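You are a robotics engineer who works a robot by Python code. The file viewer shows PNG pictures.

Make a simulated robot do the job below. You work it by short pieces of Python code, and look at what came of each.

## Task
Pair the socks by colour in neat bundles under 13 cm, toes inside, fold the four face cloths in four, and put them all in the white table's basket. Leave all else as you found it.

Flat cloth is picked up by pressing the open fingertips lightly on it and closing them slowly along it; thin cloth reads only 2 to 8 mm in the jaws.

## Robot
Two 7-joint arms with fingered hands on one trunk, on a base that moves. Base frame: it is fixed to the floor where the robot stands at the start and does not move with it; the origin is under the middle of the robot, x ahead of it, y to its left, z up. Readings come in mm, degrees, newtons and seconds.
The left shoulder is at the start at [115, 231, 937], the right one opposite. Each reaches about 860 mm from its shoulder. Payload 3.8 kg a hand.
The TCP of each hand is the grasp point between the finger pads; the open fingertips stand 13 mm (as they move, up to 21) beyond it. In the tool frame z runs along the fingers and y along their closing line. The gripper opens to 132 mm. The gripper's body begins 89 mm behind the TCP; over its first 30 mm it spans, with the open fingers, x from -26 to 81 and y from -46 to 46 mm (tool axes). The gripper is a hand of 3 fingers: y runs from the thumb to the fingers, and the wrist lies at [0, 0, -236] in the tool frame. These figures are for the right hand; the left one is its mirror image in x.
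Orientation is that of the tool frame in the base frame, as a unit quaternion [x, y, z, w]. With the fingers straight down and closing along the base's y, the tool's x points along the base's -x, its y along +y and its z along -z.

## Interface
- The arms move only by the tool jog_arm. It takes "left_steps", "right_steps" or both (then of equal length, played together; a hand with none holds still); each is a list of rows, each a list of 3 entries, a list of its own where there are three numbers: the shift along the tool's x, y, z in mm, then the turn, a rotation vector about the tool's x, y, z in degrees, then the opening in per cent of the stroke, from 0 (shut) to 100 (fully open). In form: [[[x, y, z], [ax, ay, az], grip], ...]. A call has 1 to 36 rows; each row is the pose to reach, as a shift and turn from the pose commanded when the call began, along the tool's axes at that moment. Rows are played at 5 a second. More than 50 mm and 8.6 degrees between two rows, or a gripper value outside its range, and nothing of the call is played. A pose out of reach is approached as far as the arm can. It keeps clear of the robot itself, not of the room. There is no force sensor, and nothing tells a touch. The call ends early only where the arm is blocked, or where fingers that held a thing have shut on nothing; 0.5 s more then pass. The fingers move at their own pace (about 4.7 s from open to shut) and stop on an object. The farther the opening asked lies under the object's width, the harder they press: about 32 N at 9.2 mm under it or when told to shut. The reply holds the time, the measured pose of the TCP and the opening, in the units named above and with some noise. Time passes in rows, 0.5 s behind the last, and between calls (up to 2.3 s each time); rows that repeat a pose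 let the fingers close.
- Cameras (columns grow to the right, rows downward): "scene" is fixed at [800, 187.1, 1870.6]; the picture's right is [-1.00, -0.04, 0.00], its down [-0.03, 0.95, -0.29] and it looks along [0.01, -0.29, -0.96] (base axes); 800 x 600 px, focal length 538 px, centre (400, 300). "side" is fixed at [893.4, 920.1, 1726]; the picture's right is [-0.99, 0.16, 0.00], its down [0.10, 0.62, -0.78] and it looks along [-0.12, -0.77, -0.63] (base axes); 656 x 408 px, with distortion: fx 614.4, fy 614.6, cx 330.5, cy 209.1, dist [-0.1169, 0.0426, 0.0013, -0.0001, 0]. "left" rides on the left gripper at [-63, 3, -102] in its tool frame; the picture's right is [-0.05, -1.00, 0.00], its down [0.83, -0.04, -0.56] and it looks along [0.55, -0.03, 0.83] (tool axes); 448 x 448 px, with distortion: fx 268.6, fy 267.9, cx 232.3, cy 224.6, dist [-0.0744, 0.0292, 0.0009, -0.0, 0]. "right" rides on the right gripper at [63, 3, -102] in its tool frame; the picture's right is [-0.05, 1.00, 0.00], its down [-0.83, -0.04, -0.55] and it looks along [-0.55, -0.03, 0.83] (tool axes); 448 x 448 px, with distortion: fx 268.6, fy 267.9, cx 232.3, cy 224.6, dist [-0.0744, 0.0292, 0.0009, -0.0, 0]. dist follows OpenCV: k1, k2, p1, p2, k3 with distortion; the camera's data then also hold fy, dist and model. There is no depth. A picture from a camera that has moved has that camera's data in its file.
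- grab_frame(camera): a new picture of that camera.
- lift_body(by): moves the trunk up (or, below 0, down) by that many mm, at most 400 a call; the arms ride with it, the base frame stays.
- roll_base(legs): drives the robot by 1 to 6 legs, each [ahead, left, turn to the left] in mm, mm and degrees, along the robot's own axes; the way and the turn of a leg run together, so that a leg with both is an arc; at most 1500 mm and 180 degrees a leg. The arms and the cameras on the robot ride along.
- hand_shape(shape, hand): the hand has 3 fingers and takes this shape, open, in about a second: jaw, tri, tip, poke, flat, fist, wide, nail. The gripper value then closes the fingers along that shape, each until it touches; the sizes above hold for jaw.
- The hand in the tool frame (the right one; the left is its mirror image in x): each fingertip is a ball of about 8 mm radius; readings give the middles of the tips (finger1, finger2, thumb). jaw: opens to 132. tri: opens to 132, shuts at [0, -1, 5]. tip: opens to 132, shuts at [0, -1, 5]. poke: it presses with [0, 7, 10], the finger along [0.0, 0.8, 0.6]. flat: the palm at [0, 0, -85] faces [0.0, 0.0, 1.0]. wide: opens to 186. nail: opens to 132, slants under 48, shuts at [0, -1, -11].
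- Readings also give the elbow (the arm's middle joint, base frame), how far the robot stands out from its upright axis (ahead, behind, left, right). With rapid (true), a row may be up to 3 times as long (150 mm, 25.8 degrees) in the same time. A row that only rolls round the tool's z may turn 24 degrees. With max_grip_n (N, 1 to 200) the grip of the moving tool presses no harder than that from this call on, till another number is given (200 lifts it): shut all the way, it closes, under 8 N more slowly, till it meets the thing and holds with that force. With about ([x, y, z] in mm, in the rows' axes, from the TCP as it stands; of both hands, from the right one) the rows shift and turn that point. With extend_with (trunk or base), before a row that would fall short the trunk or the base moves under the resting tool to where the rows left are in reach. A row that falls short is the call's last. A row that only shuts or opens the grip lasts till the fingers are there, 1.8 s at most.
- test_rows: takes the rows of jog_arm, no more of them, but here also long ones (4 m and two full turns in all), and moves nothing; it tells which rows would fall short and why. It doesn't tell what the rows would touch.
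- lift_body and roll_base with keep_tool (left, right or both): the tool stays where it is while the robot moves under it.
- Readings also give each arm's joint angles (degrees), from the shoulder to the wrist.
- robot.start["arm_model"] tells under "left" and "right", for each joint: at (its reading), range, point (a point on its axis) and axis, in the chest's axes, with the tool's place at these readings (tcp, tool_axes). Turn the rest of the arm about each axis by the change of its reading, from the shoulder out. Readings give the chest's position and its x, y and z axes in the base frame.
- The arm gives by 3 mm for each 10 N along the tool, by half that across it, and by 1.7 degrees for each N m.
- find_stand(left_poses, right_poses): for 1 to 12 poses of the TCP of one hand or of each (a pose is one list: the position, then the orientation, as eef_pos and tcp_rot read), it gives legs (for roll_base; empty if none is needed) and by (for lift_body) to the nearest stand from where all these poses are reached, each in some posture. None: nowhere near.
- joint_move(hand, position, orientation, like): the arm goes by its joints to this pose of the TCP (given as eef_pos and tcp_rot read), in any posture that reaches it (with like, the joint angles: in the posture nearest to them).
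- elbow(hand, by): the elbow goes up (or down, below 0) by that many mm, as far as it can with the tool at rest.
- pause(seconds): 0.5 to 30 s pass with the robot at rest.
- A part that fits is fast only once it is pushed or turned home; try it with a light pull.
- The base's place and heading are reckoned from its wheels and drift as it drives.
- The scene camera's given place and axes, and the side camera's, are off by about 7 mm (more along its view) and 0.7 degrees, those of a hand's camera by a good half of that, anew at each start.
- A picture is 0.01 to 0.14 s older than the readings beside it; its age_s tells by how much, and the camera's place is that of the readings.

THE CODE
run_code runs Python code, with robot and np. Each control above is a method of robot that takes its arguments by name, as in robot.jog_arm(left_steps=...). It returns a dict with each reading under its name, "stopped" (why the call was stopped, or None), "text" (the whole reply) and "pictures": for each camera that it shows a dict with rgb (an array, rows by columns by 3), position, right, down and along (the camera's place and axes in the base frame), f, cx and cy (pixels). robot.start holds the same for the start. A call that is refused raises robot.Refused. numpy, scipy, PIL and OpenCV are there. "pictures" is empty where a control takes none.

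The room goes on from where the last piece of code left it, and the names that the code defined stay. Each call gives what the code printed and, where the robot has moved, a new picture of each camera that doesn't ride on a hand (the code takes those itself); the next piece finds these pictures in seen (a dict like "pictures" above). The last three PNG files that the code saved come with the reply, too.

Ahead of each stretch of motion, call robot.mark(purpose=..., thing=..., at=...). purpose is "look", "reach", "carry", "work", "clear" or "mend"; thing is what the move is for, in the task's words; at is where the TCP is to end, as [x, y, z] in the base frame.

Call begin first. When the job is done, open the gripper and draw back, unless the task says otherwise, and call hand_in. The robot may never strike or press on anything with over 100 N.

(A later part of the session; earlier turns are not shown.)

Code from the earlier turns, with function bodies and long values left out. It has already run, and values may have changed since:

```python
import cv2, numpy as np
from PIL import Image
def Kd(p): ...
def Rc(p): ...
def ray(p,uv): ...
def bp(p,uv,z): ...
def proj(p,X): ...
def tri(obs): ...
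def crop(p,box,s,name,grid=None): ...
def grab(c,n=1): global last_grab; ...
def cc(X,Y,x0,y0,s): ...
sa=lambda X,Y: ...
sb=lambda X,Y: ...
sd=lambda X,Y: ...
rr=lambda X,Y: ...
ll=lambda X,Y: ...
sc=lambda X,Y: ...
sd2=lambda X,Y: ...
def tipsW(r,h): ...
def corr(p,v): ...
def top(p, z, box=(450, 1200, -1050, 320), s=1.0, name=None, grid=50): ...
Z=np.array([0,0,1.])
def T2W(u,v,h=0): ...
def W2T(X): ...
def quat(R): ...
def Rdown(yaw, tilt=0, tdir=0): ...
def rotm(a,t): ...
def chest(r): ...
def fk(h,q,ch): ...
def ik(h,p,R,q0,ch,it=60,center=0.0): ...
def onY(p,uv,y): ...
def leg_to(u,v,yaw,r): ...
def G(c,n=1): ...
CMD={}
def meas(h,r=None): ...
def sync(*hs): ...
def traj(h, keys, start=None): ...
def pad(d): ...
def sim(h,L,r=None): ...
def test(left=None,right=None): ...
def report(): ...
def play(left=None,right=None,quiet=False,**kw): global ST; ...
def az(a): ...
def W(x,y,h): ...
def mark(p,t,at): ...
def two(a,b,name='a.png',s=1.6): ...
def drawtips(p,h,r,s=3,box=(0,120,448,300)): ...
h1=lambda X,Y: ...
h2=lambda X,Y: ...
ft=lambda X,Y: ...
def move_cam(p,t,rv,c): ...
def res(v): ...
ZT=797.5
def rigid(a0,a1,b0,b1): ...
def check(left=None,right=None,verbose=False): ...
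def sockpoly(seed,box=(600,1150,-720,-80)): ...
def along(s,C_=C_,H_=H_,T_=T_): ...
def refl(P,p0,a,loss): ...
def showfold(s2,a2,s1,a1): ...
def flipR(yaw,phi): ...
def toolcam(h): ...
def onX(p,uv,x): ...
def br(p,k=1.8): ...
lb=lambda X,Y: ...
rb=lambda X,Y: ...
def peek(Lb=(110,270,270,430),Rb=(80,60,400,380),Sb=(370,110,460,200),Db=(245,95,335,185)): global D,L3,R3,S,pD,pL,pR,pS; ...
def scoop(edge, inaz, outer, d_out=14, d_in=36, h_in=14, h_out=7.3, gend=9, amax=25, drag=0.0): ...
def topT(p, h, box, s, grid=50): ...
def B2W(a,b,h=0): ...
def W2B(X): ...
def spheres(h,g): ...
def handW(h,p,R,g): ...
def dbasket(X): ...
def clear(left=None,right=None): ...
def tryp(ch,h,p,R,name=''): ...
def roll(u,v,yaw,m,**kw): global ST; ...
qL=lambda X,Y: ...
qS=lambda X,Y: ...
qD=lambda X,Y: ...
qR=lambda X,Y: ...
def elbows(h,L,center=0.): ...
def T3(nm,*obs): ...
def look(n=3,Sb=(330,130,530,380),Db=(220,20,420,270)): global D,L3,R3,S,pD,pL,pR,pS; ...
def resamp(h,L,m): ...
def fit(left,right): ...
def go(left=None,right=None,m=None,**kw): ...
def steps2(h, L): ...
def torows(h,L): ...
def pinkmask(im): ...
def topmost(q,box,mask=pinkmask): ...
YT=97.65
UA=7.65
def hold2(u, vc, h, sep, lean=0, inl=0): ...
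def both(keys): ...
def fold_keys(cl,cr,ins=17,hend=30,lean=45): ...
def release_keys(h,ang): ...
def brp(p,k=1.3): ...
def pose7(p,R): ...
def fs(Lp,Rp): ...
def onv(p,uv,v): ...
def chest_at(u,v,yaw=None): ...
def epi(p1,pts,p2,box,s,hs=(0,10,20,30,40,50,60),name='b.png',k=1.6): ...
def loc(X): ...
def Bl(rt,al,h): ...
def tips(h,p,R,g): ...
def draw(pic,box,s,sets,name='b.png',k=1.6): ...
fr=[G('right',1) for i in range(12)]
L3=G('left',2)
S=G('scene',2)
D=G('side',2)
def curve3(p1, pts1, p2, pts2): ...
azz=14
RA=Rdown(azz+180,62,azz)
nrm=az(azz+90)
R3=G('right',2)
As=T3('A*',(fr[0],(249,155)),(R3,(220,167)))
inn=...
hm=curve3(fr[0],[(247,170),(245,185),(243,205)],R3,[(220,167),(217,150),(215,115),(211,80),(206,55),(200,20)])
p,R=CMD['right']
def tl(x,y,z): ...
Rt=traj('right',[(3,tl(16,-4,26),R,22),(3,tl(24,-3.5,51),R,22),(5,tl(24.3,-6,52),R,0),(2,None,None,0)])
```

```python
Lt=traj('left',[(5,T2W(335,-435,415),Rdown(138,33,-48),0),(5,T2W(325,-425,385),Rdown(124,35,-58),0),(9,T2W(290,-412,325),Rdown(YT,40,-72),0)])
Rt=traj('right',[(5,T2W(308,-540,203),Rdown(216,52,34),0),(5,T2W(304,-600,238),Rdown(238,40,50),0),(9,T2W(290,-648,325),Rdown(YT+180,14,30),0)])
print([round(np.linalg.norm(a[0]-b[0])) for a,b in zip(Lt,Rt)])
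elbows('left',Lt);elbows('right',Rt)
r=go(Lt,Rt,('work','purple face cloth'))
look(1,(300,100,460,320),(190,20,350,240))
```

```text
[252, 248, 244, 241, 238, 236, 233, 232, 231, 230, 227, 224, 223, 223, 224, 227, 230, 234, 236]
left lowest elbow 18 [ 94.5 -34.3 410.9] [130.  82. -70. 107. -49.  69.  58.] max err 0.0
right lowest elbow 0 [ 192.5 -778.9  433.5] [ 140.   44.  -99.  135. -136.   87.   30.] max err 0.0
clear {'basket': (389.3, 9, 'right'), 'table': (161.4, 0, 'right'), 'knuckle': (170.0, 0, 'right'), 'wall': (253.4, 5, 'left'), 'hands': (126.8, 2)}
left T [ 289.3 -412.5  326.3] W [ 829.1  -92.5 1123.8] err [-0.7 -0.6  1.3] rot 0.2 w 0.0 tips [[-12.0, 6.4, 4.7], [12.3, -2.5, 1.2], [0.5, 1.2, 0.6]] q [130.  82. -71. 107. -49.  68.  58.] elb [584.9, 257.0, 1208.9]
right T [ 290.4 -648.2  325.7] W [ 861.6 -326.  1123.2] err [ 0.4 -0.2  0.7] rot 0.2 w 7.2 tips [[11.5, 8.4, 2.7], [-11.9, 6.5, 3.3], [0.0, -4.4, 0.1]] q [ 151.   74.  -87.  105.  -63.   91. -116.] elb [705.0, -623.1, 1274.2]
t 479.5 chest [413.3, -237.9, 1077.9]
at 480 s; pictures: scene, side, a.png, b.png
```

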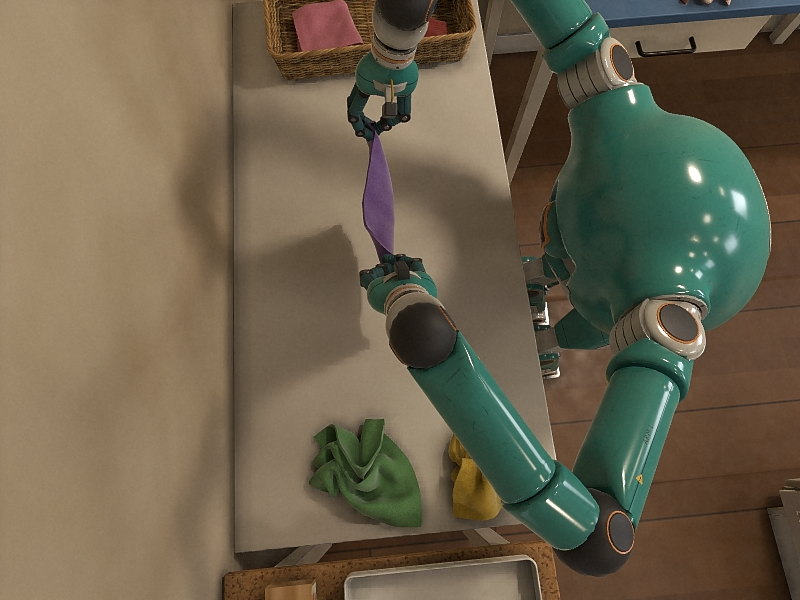

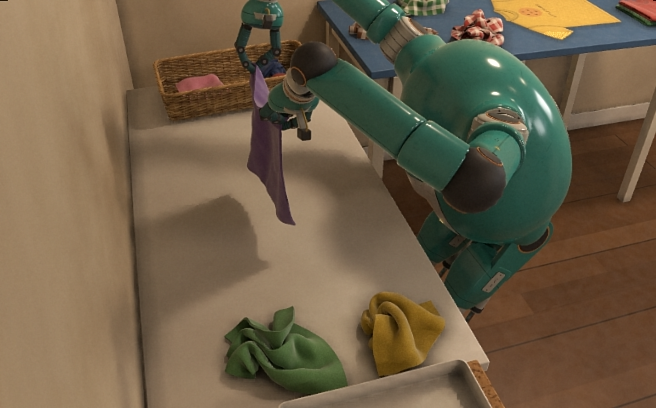

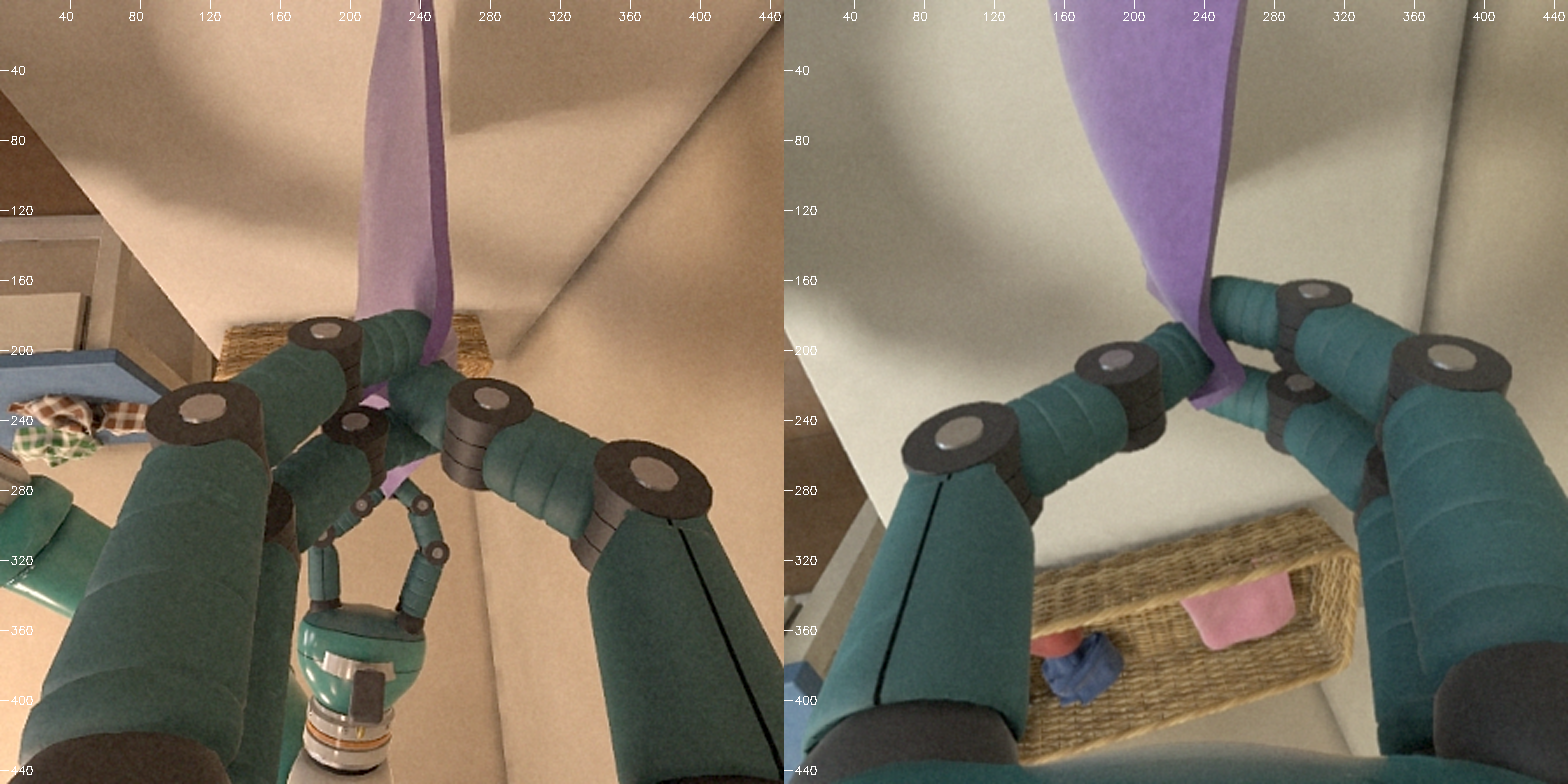

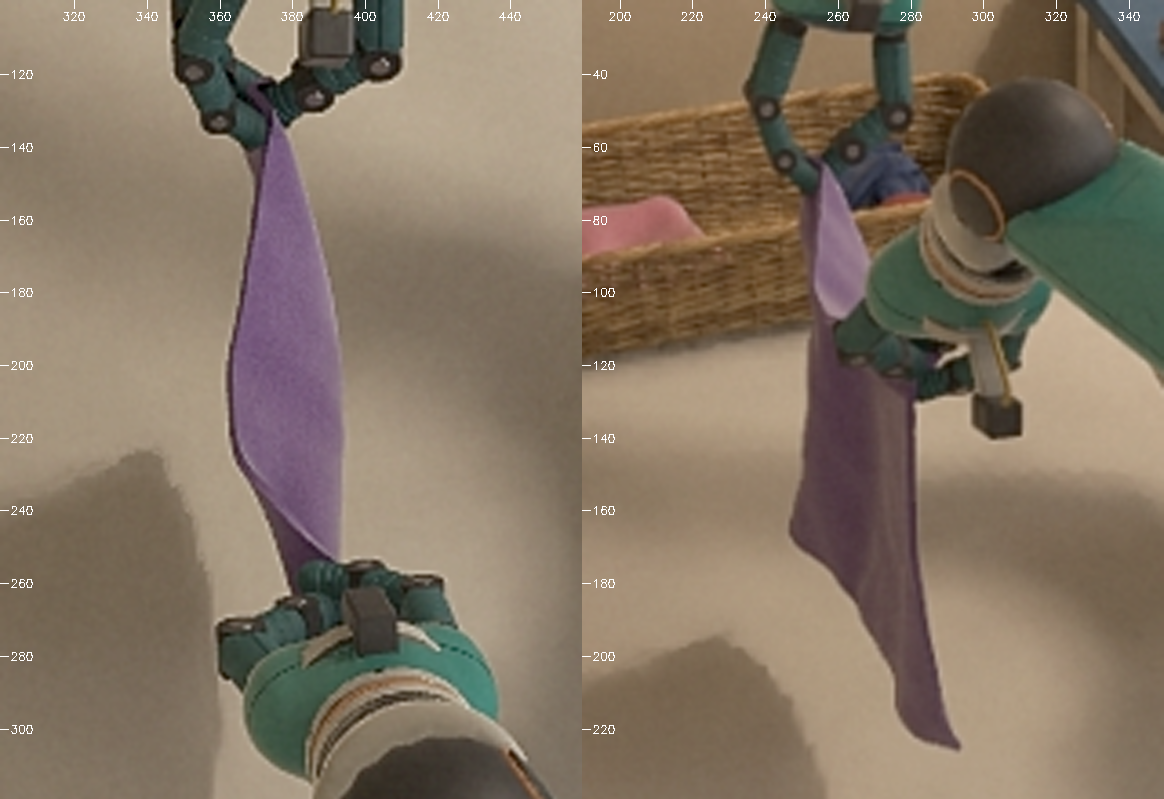

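```python
vc=-530; sp=244
keys=[(3,296,282,12),(3,340,232,10),(4,418,166,8),(3,462,134,10)]
Lt=traj('left',[(n,T2W(u,vc+sp/2,h-10),Rdown(YT,40,-74),0) for n,u,h,ln in keys])
Rt=traj('right',[(n,T2W(u,vc-sp/2,h),Rdown(YT+180,ln,UA+10),0) for n,u,h,ln in keys])
elbows('left',Lt);elbows('right',Rt)
r=go(Lt,Rt,('work','purple face cloth'))
look(2,(260,130,440,330),(160,60,340,260))
```

```text
left lowest elbow 12 [ 183.5 -104.   312.6] [110.  60. -77.  72. -53.  61.  28.] max err 0.0
right lowest elbow 12 [ 191.5 -849.2  387.4] [ 129.   55.  -96.   75.  -75.   76. -134.] max err 0.0
clear {'basket': (341.0, 12, 'right'), 'table': (103.6, 12, 'left'), 'knuckle': (115.7, 12, 'left'), 'wall': (107.7, 12, 'left'), 'hands': (174.2, 0)}
left T [ 461.5 -408.5  124.1] W [999.3 -65.6 921.6] err [-0.4 -0.5  0.1] rot 0.2 w 0.0 tips [[-12.0, 6.4, 4.7], [12.3, -2.5, 1.2], [0.5, 1.2, 0.6]] q [109.  60. -77.  72. -53.  62.  28.] elb [683.1, 199.0, 1109.0]
right T [ 463.3 -652.4  133.9] W [1033.5 -307.1  931.4] err [ 1.3 -0.2 -0.1] rot 0.2 w 7.2 tips [[11.5, 8.4, 2.7], [-11.9, 6.5, 3.3], [0.0, -4.4, 0.1]] q [ 128.   54.  -95.   75.  -76.   76. -134.] elb [791.1, -538.1, 1184.0]
t 484.6 chest [413.3, -237.8, 1078.2]
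at 485 s; pictures: scene, side, a.png, b.png
```

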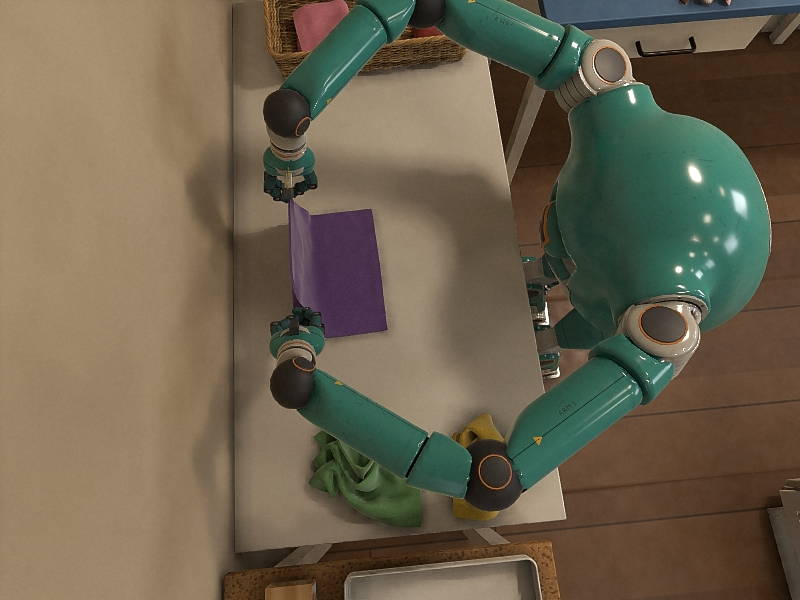

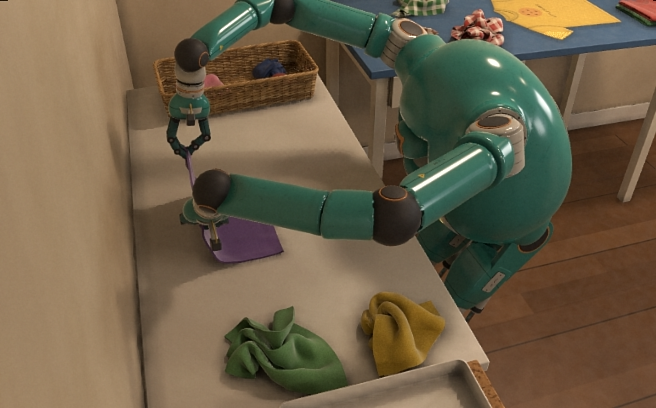

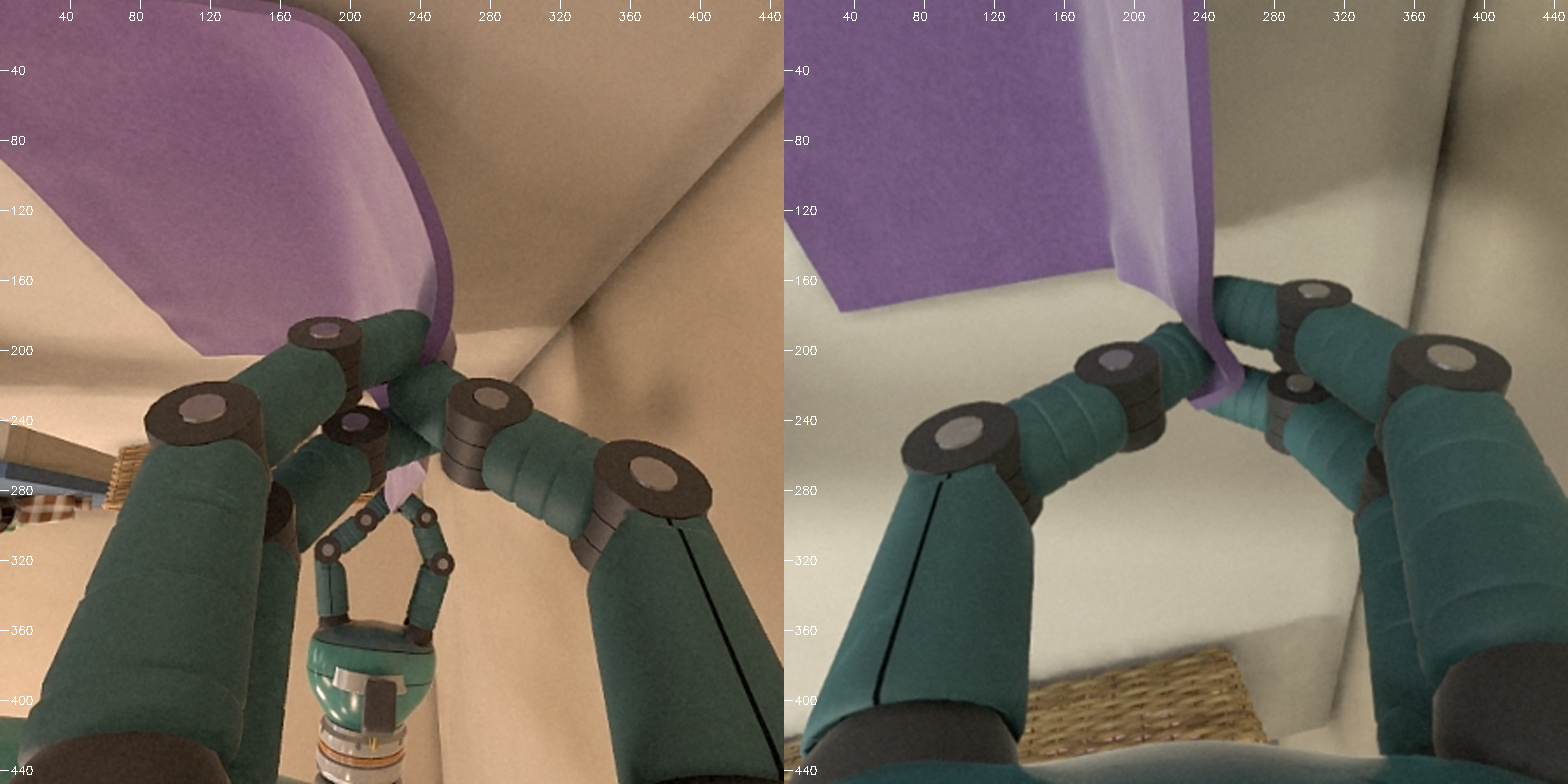

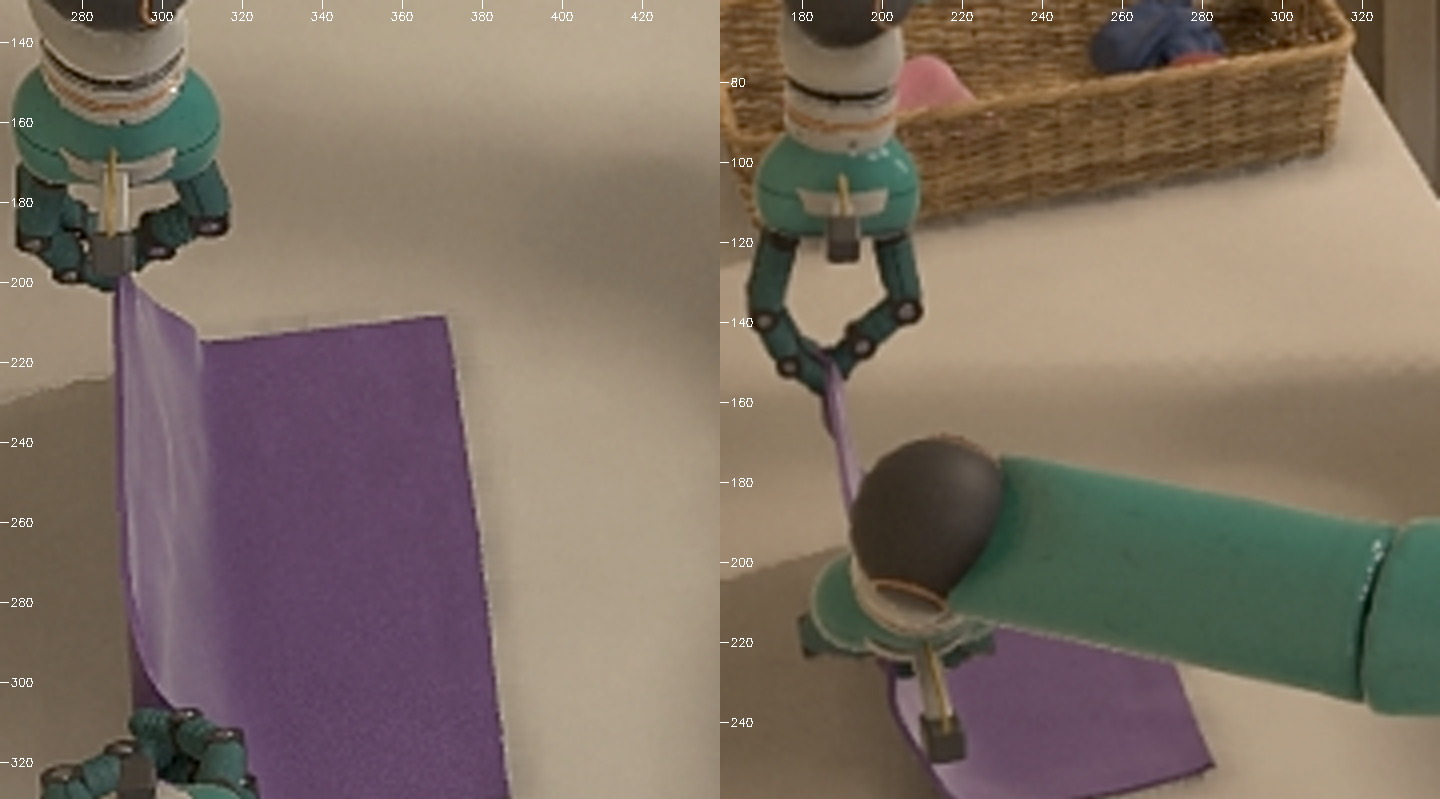

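```python
cr_=[W2T(bp(R3,(33,178),ZT+4)),W2T(bp(L3,(116,203),ZT+5)),W2T(bp(S,(371,208.5),ZT+4))]; print(cr_)
cl_=[W2T(bp(S,(387,330),ZT+4)),W2T(bp(D,(283,251),ZT+4))]; print(cl_)
print(W2T(T3('cr',(R3,(33,178)),(S,(371,208.5)))))
a=crop(br(S,1.9),(275,270,345,340),11,'a.png',10); b=crop(br(L3,1.6),(190,190,280,300),7,'a.png',10); Image.fromarray(np.hstack([a,b])).save('a.png')
pl,Rl=CMD['left']; print(proj(S,pl))
Image.fromarray(topT(brp(S),4,(250,520,-720,-340),2.4)).save('b.png')
```

```text
[array([ 310. , -672.4,    4. ]), array([ 308.3, -680. ,    5. ]), array([ 310.2, -670.5,    4. ])]
[array([ 299.6, -392.2,    4. ]), array([ 299.4, -396.1,    4. ])]
cr [ 884. -347.] h 3 [0.8, 0.8]
[ 309.9 -671.8    3.2]
[297.  314.4]
at 485 s; pictures: a.png, b.png
```

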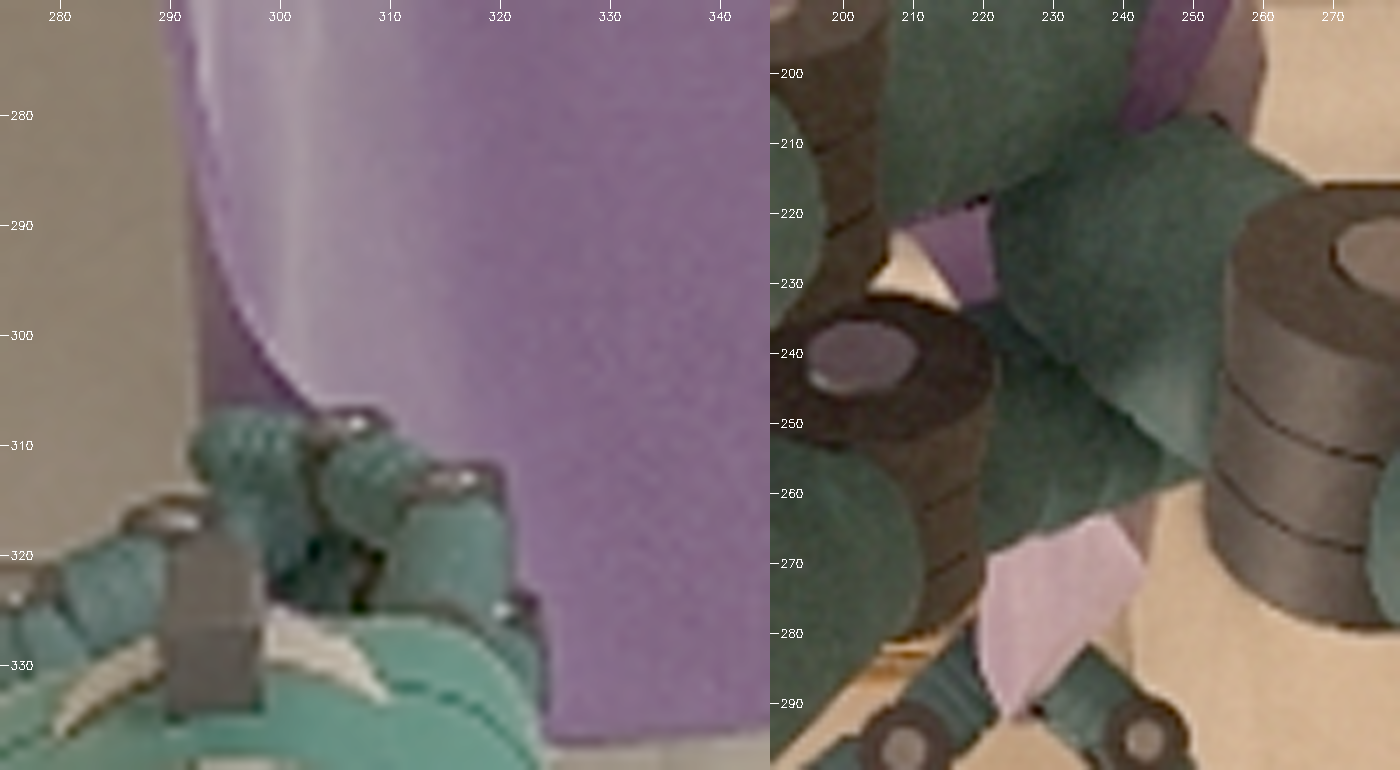

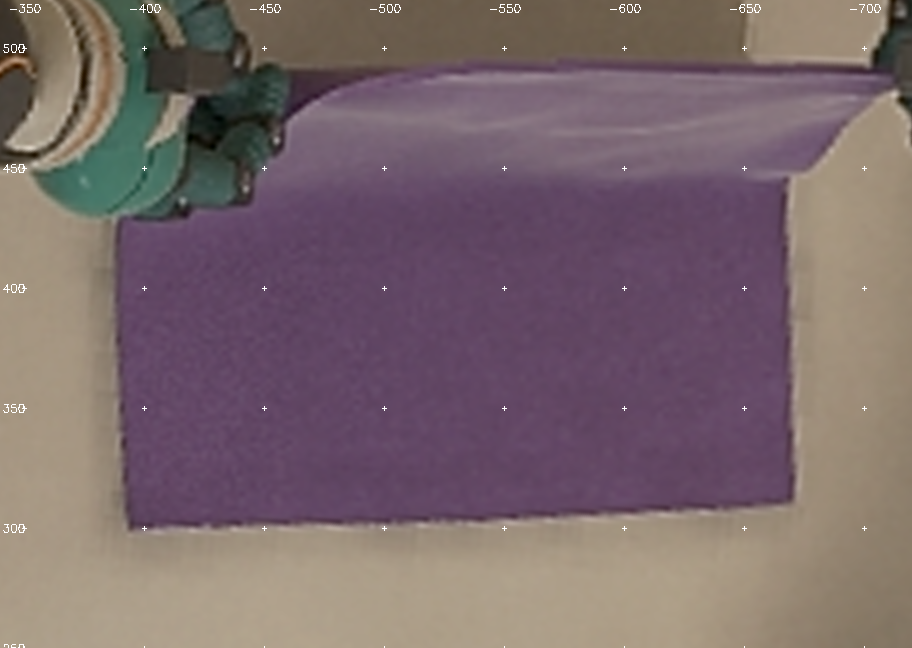

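```python
cl=np.array([299.5,-394.]); cr=np.array([310.,-672.])
ev=(cl-cr)/np.linalg.norm(cl-cr); eu=np.array([ev[1],-ev[0]]); ang=np.degrees(np.arctan2(eu[1],eu[0])); print(ang)
gl=cl+eu*24-ev*6; gr=cr+eu*15+ev*20.5
def Tq(q,h): return T2W(q[0],q[1],h)
KL=[(3,Tq(gl+eu*84-ev*3,116),Rdown(82+ang,42,-72+ang),0),(4,Tq(gl+eu*30-ev*2,78),Rdown(58+ang,44,-76+ang),0),(3,Tq(gl-eu*4,44),Rdown(38+ang,45,-80+ang),0),(2,Tq(gl,30),Rdown(32+ang,45,-80+ang),0)]
KR=[(3,Tq(gr+eu*88,120),Rdown(YT+180+ang,16,UA+ang),0),(4,Tq(gr+eu*36,80),Rdown(YT+180+ang,32,UA+ang),0),(3,Tq(gr+eu*4,43),Rdown(YT+180+ang,43,UA+ang),0),(2,Tq(gr,30),Rdown(YT+180+ang,45,UA+ang),0)]
Lt=traj('left',KL);Rt=traj('right',KR)
print([round(np.linalg.norm(a[0]-b[0])) for a,b in zip(Lt,Rt)])
elbows('left',Lt);elbows('right',Rt)
r=go(Lt,Rt,('work','purple face cloth'))
look(2,(290,180,430,350),(190,140,330,280))
```

```text
2.1630210598797484
[245, 247, 249, 250, 250, 250, 250, 250, 251, 252, 252, 252]
left lowest elbow 11 [112.3 -18.1 261.6] [ 87.  75. -70. 107. -62.  43. -28.] max err 0.0
right lowest elbow 11 [ 165.9 -919.   341.7] [ 118.   66. -109.  138. -150.   75.  -66.] max err 0.0
clear {'basket': (313.4, 11, 'right'), 'table': (8.7, 11, 'left'), 'knuckle': (10.9, 11, 'left'), 'wall': (123.5, 0, 'left'), 'hands': (177.2, 2)}
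left T [ 322.8 -399.9   30.6] W [860.7 -75.6 828.1] err [-0.8 -1.   0.6] rot 0.4 w 0.0 tips [[-12.2, 4.5, 4.2], [12.3, -2.5, 1.2], [0.5, 1.2, 0.6]] q [ 88.  75. -70. 107. -62.  43. -28.] elb [602.2, 274.9, 1060.0]
right T [ 324.5 -650.6   30.8] W [ 895.7 -323.8  828.3] err [0.2 0.4 0.8] rot 0.2 w 7.0 tips [[11.5, 8.4, 2.7], [-11.9, 6.5, 3.3], [0.0, -4.4, 0.1]] q [ 117.   66. -107.  138. -150.   75.  -66.] elb [773.8, -613.2, 1136.0]
t 487.7 chest [413.3, -237.9, 1077.8]
at 488 s; pictures: scene, side, a.png, b.png
```

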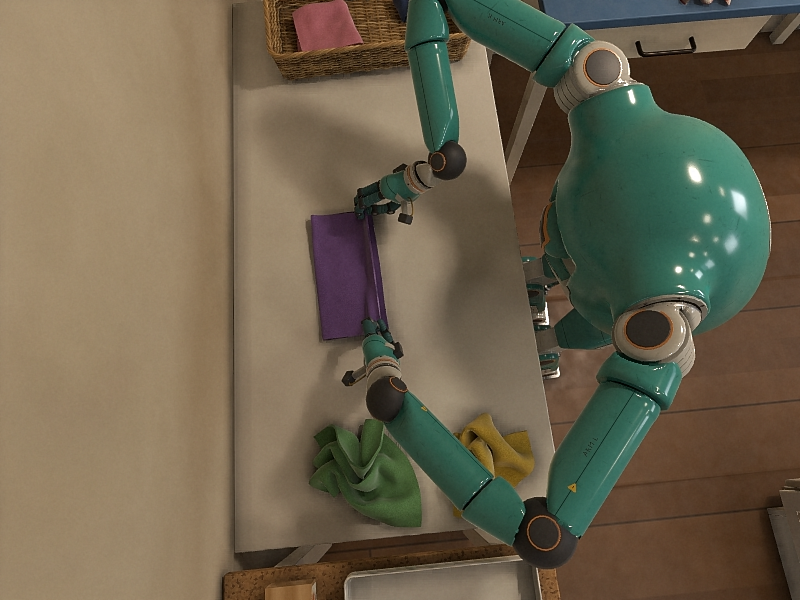

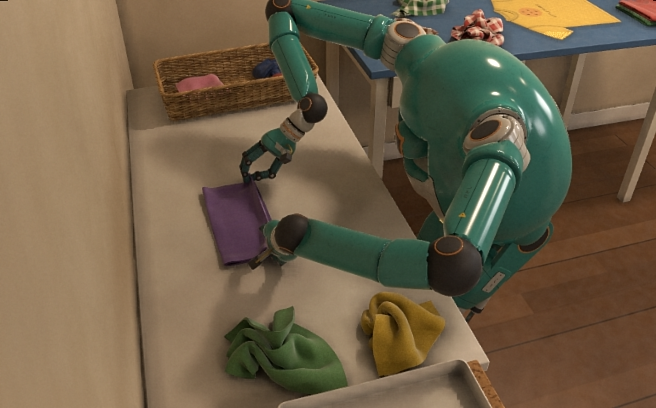

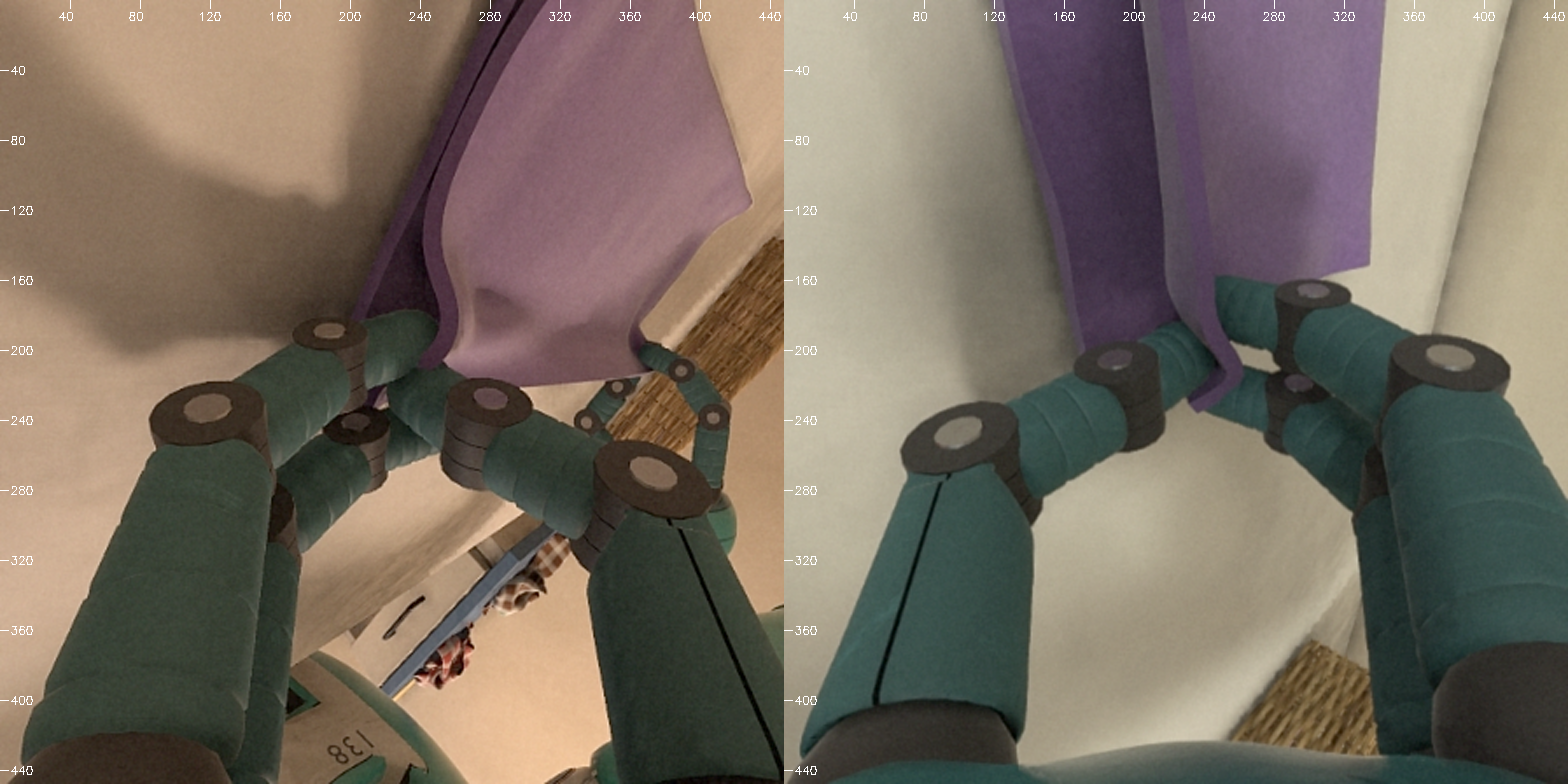

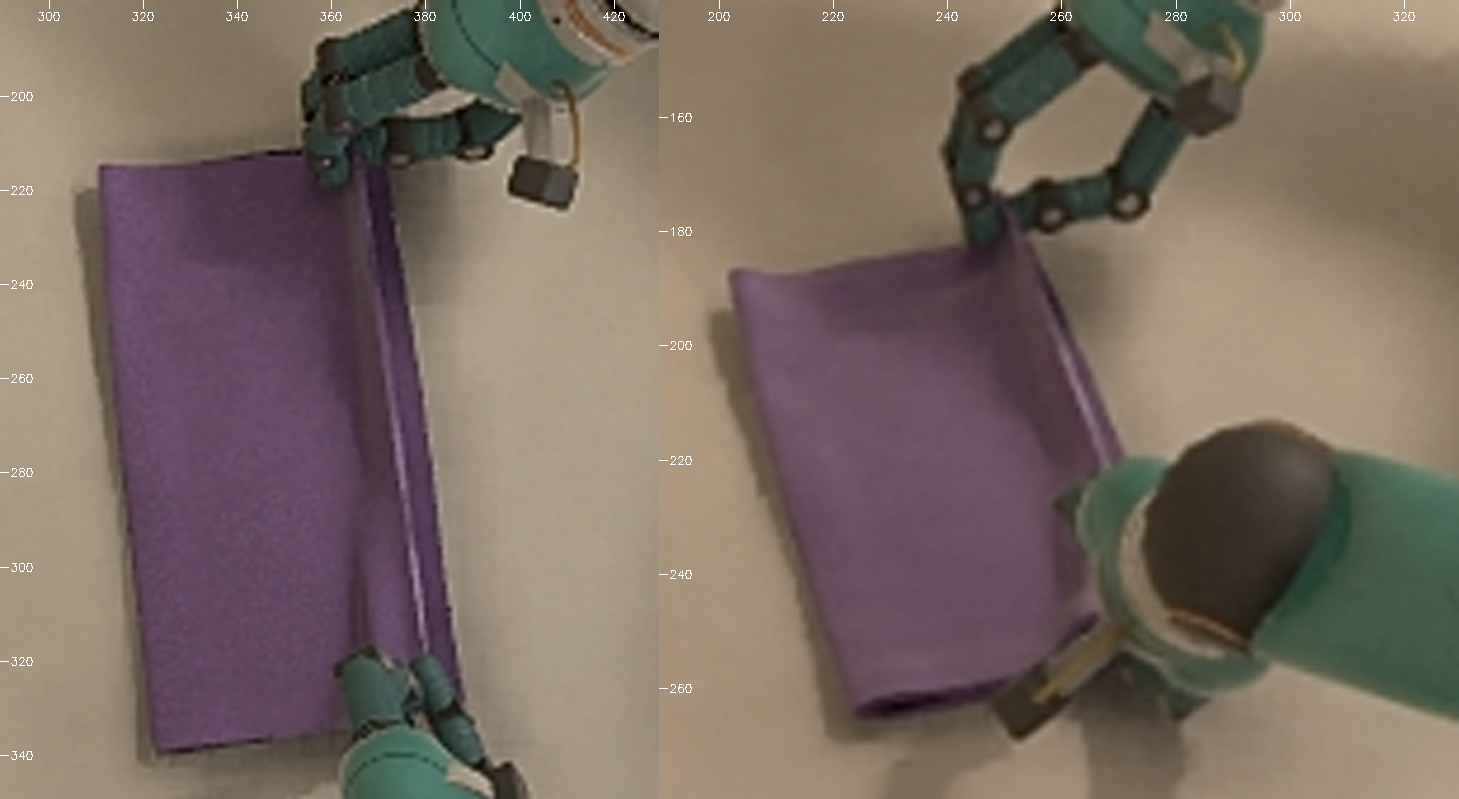

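```python
KL=[(3,Tq(gl+ev*5,32),Rdown(32+ang,44,-80+ang),15),(3,Tq(gl+ev*30-eu*3,37),Rdown(32+ang,38,-80+ang),24),(2,Tq(gl+ev*48-eu*6,75),Rdown(34+ang,28,-80+ang),30),(6,T2W(290,-290,150),Rdown(60,0,0),30)]
KR=[(3,Tq(gr-eu*5,31),Rdown(YT+180+ang,42,UA+ang),15),(3,Tq(gr-eu*26,34),Rdown(YT+180+ang,33,UA+ang),22),(2,Tq(gr-eu*32,64),Rdown(YT+180+ang,24,UA+ang),30),(6,T2W(335,-585,125),Rdown(240,4,UA),50)]
Lt=traj('left',KL);Rt=traj('right',KR)
elbows('left',Lt);elbows('right',Rt)
r=go(Lt,Rt,('clear','purple face cloth'))
look(2,(290,180,430,350),(190,140,330,280))
```

```text
left lowest elbow 0 [112.2 -18.  262.8] [ 88.  75. -70. 107. -62.  43. -28.] max err 0.0
right lowest elbow 0 [ 164.5 -921.3  340.6] [ 118.   66. -107.  138. -149.   74.  -67.] max err 0.0
clear {'basket': (313.5, 0, 'right'), 'table': (7.3, 2, 'left'), 'knuckle': (10.6, 2, 'left'), 'wall': (223.0, 1, 'left'), 'hands': (181.2, 0)}
left T [ 289.5 -289.8  151.1] W [813.   29.1 948.6] err [-0.5  0.1  1.1] rot 0.3 w 30.2 tips [[-12.5, 23.1, 6.1], [11.9, 23.6, 4.7], [-0.6, -24.2, 3.9]] q [121.  77. -78. 112. -74.  91.  24.] elb [614.0, 250.9, 1173.9]
right T [ 335.6 -584.1  125.2] W [ 897.9 -256.4  922.7] err [0.5 1.  0.2] rot 0.3 w 48.8 tips [[11.9, 33.2, 5.6], [-11.4, 32.6, 6.2], [0.2, -34.6, 3.8]] q [134.  55. -96.  99. -73.  77. -74.] elb [783.2, -536.0, 1208.1]
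t 491.2 chest [413.7, -237.5, 1077.5]
at 491 s; pictures: scene, side, a.png, b.png
```

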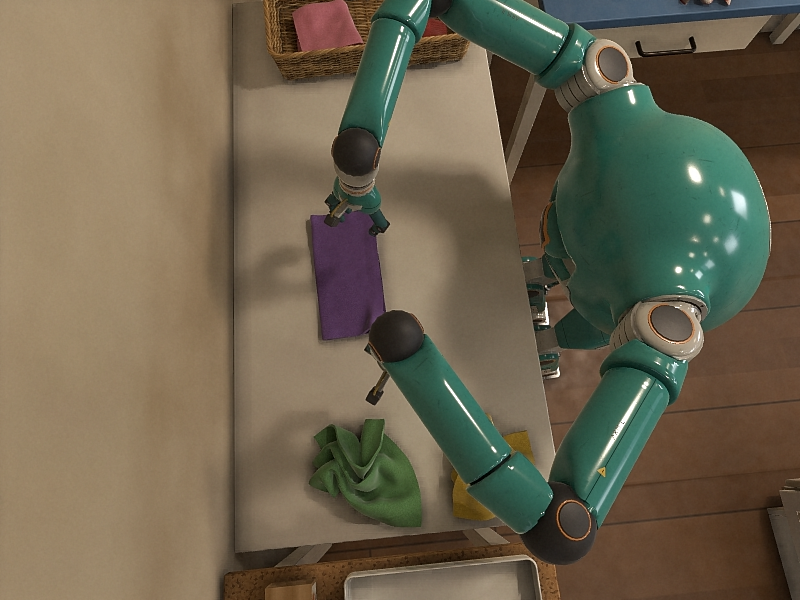

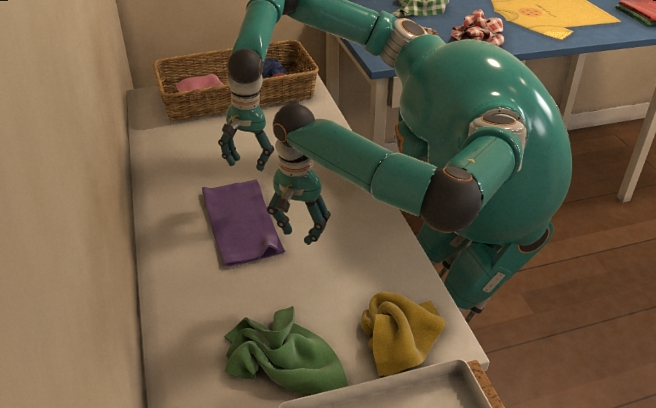

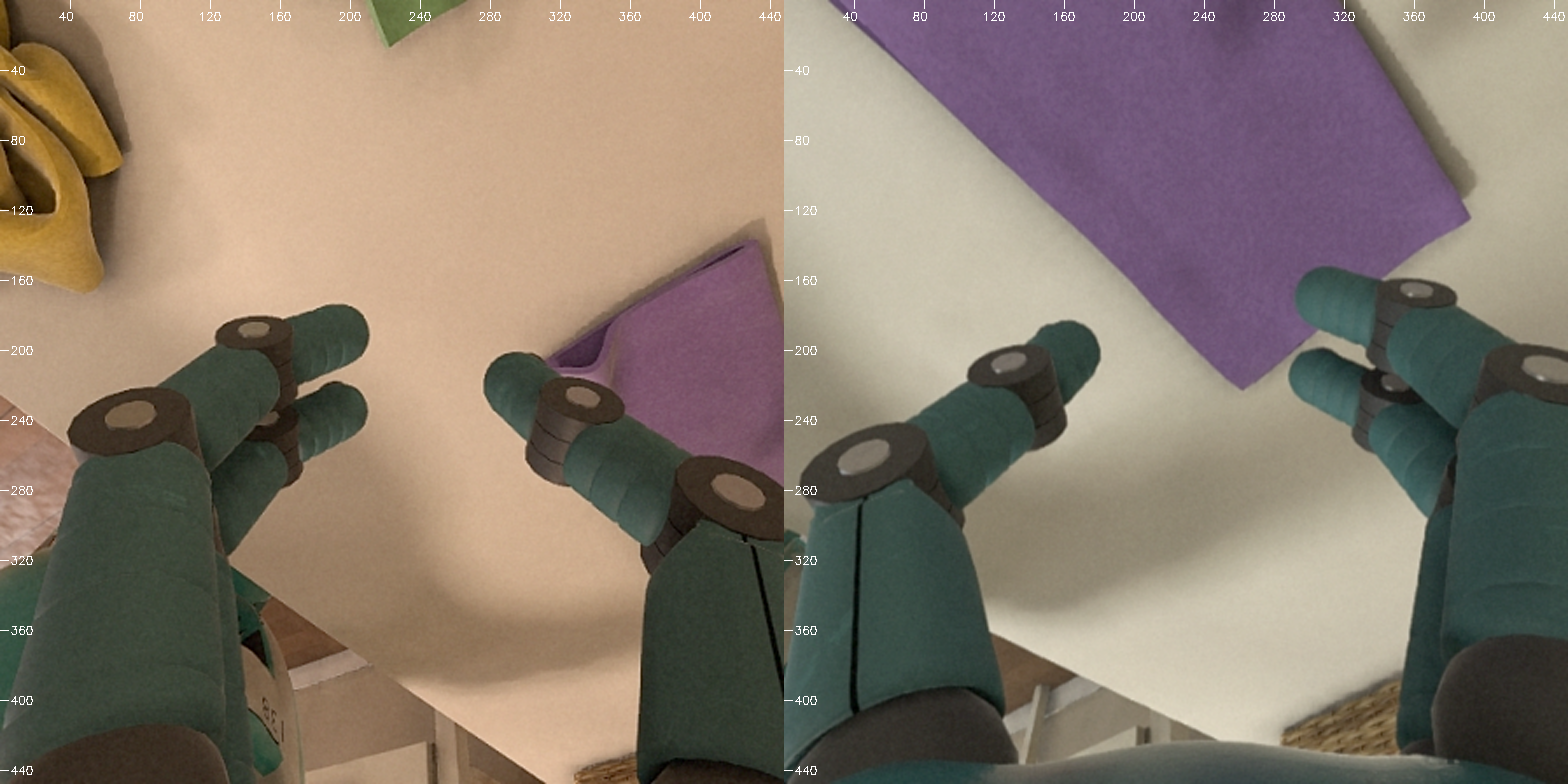

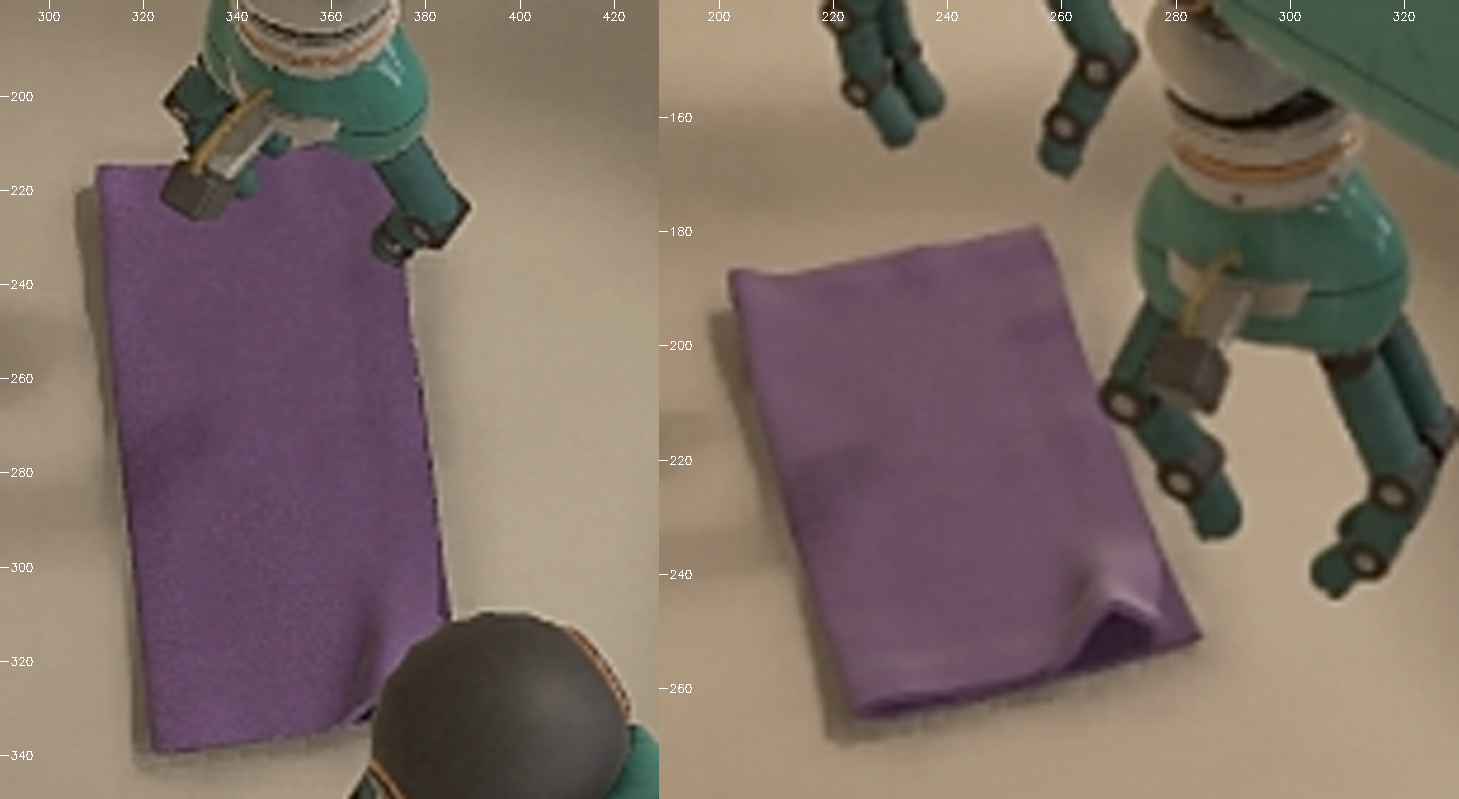

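```python
nr=W2T(bp(R3,(262,223),ZT+7)); frr=W2T(T3('far right',(R3,(392,124)),(S,(310,215)))); fl=W2T(T3('far left',(L3,(432,137)),(S,(322.5,339)))); nl=np.array([299.5,-394,4])
print(nr,frr,fl)
cen=(nr+frr+fl+nl)[:2]/4; e=(nl+fl-nr-frr)[:2]; a2=np.degrees(np.arctan2(e[1],e[0]))-90; print(cen,a2)
def centre_pinch(cen,a2,n0=8,hp=16.5):
    R=Rdown(YT+a2+90)
    return traj('right',[(n0,Tq(cen,50),R,58),(3,Tq(cen,hp+3),R,58),(1,Tq(cen,hp),R,58)])+[(Tq(cen,hp),R,float(g)) for g in list(np.linspace(58,0,14)[1:])+[0,0]]
Rt=centre_pinch(cen,a2,6)
elbows('right',Rt)
r=go(None,Rt,('reach','purple face cloth'))
look(2,(290,180,430,350),(190,140,330,280))
```

```text
far right [1014. -316.] h 23 [0.0, 0.0]
far left [965. -42.] h 24 [0.5, 0.5]
[ 306.  -669.6    7. ] [ 442.5 -658.4   22.6] [ 430.6 -380.9   24.2]
[ 369.7 -525.7] 1.9053707977428473
right lowest elbow 13 [ 221.  -765.2  352.8] [ 126.   38. -103.   81.  -72.   69.  -28.] max err 0.0
clear {'basket': (390.1, 0, 'right'), 'table': (3.5, 9, 'right'), 'knuckle': (21.5, 9, 'right'), 'wall': (163.3, 24, 'right'), 'hands': (152.6, 5)}
left T [ 289.6 -290.1  151. ] W [813.1  28.8 948.5] err [-0.4 -0.2  1. ] rot 0.2 w 30.2 tips [[-12.5, 23.1, 6.1], [11.9, 23.6, 4.7], [-0.6, -24.2, 3.9]] q [120.  77. -78. 112. -74.  91.  24.] elb [614.0, 250.9, 1173.9]
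right T [ 371.1 -525.1   18.2] W [ 925.2 -193.2  815.7] err [1.3 0.8 1.7] rot 0.3 w 13.6 tips [[11.3, 12.6, 4.3], [-12.0, 11.3, 2.8], [-0.3, -7.0, 1.3]] q [ 126.   38. -104.   80.  -71.   68.  -28.] elb [807.1, -448.9, 1153.9]
t 497.6 chest [413.1, -237.7, 1078.5]
at 498 s; pictures: scene, side, a.png, b.png
```

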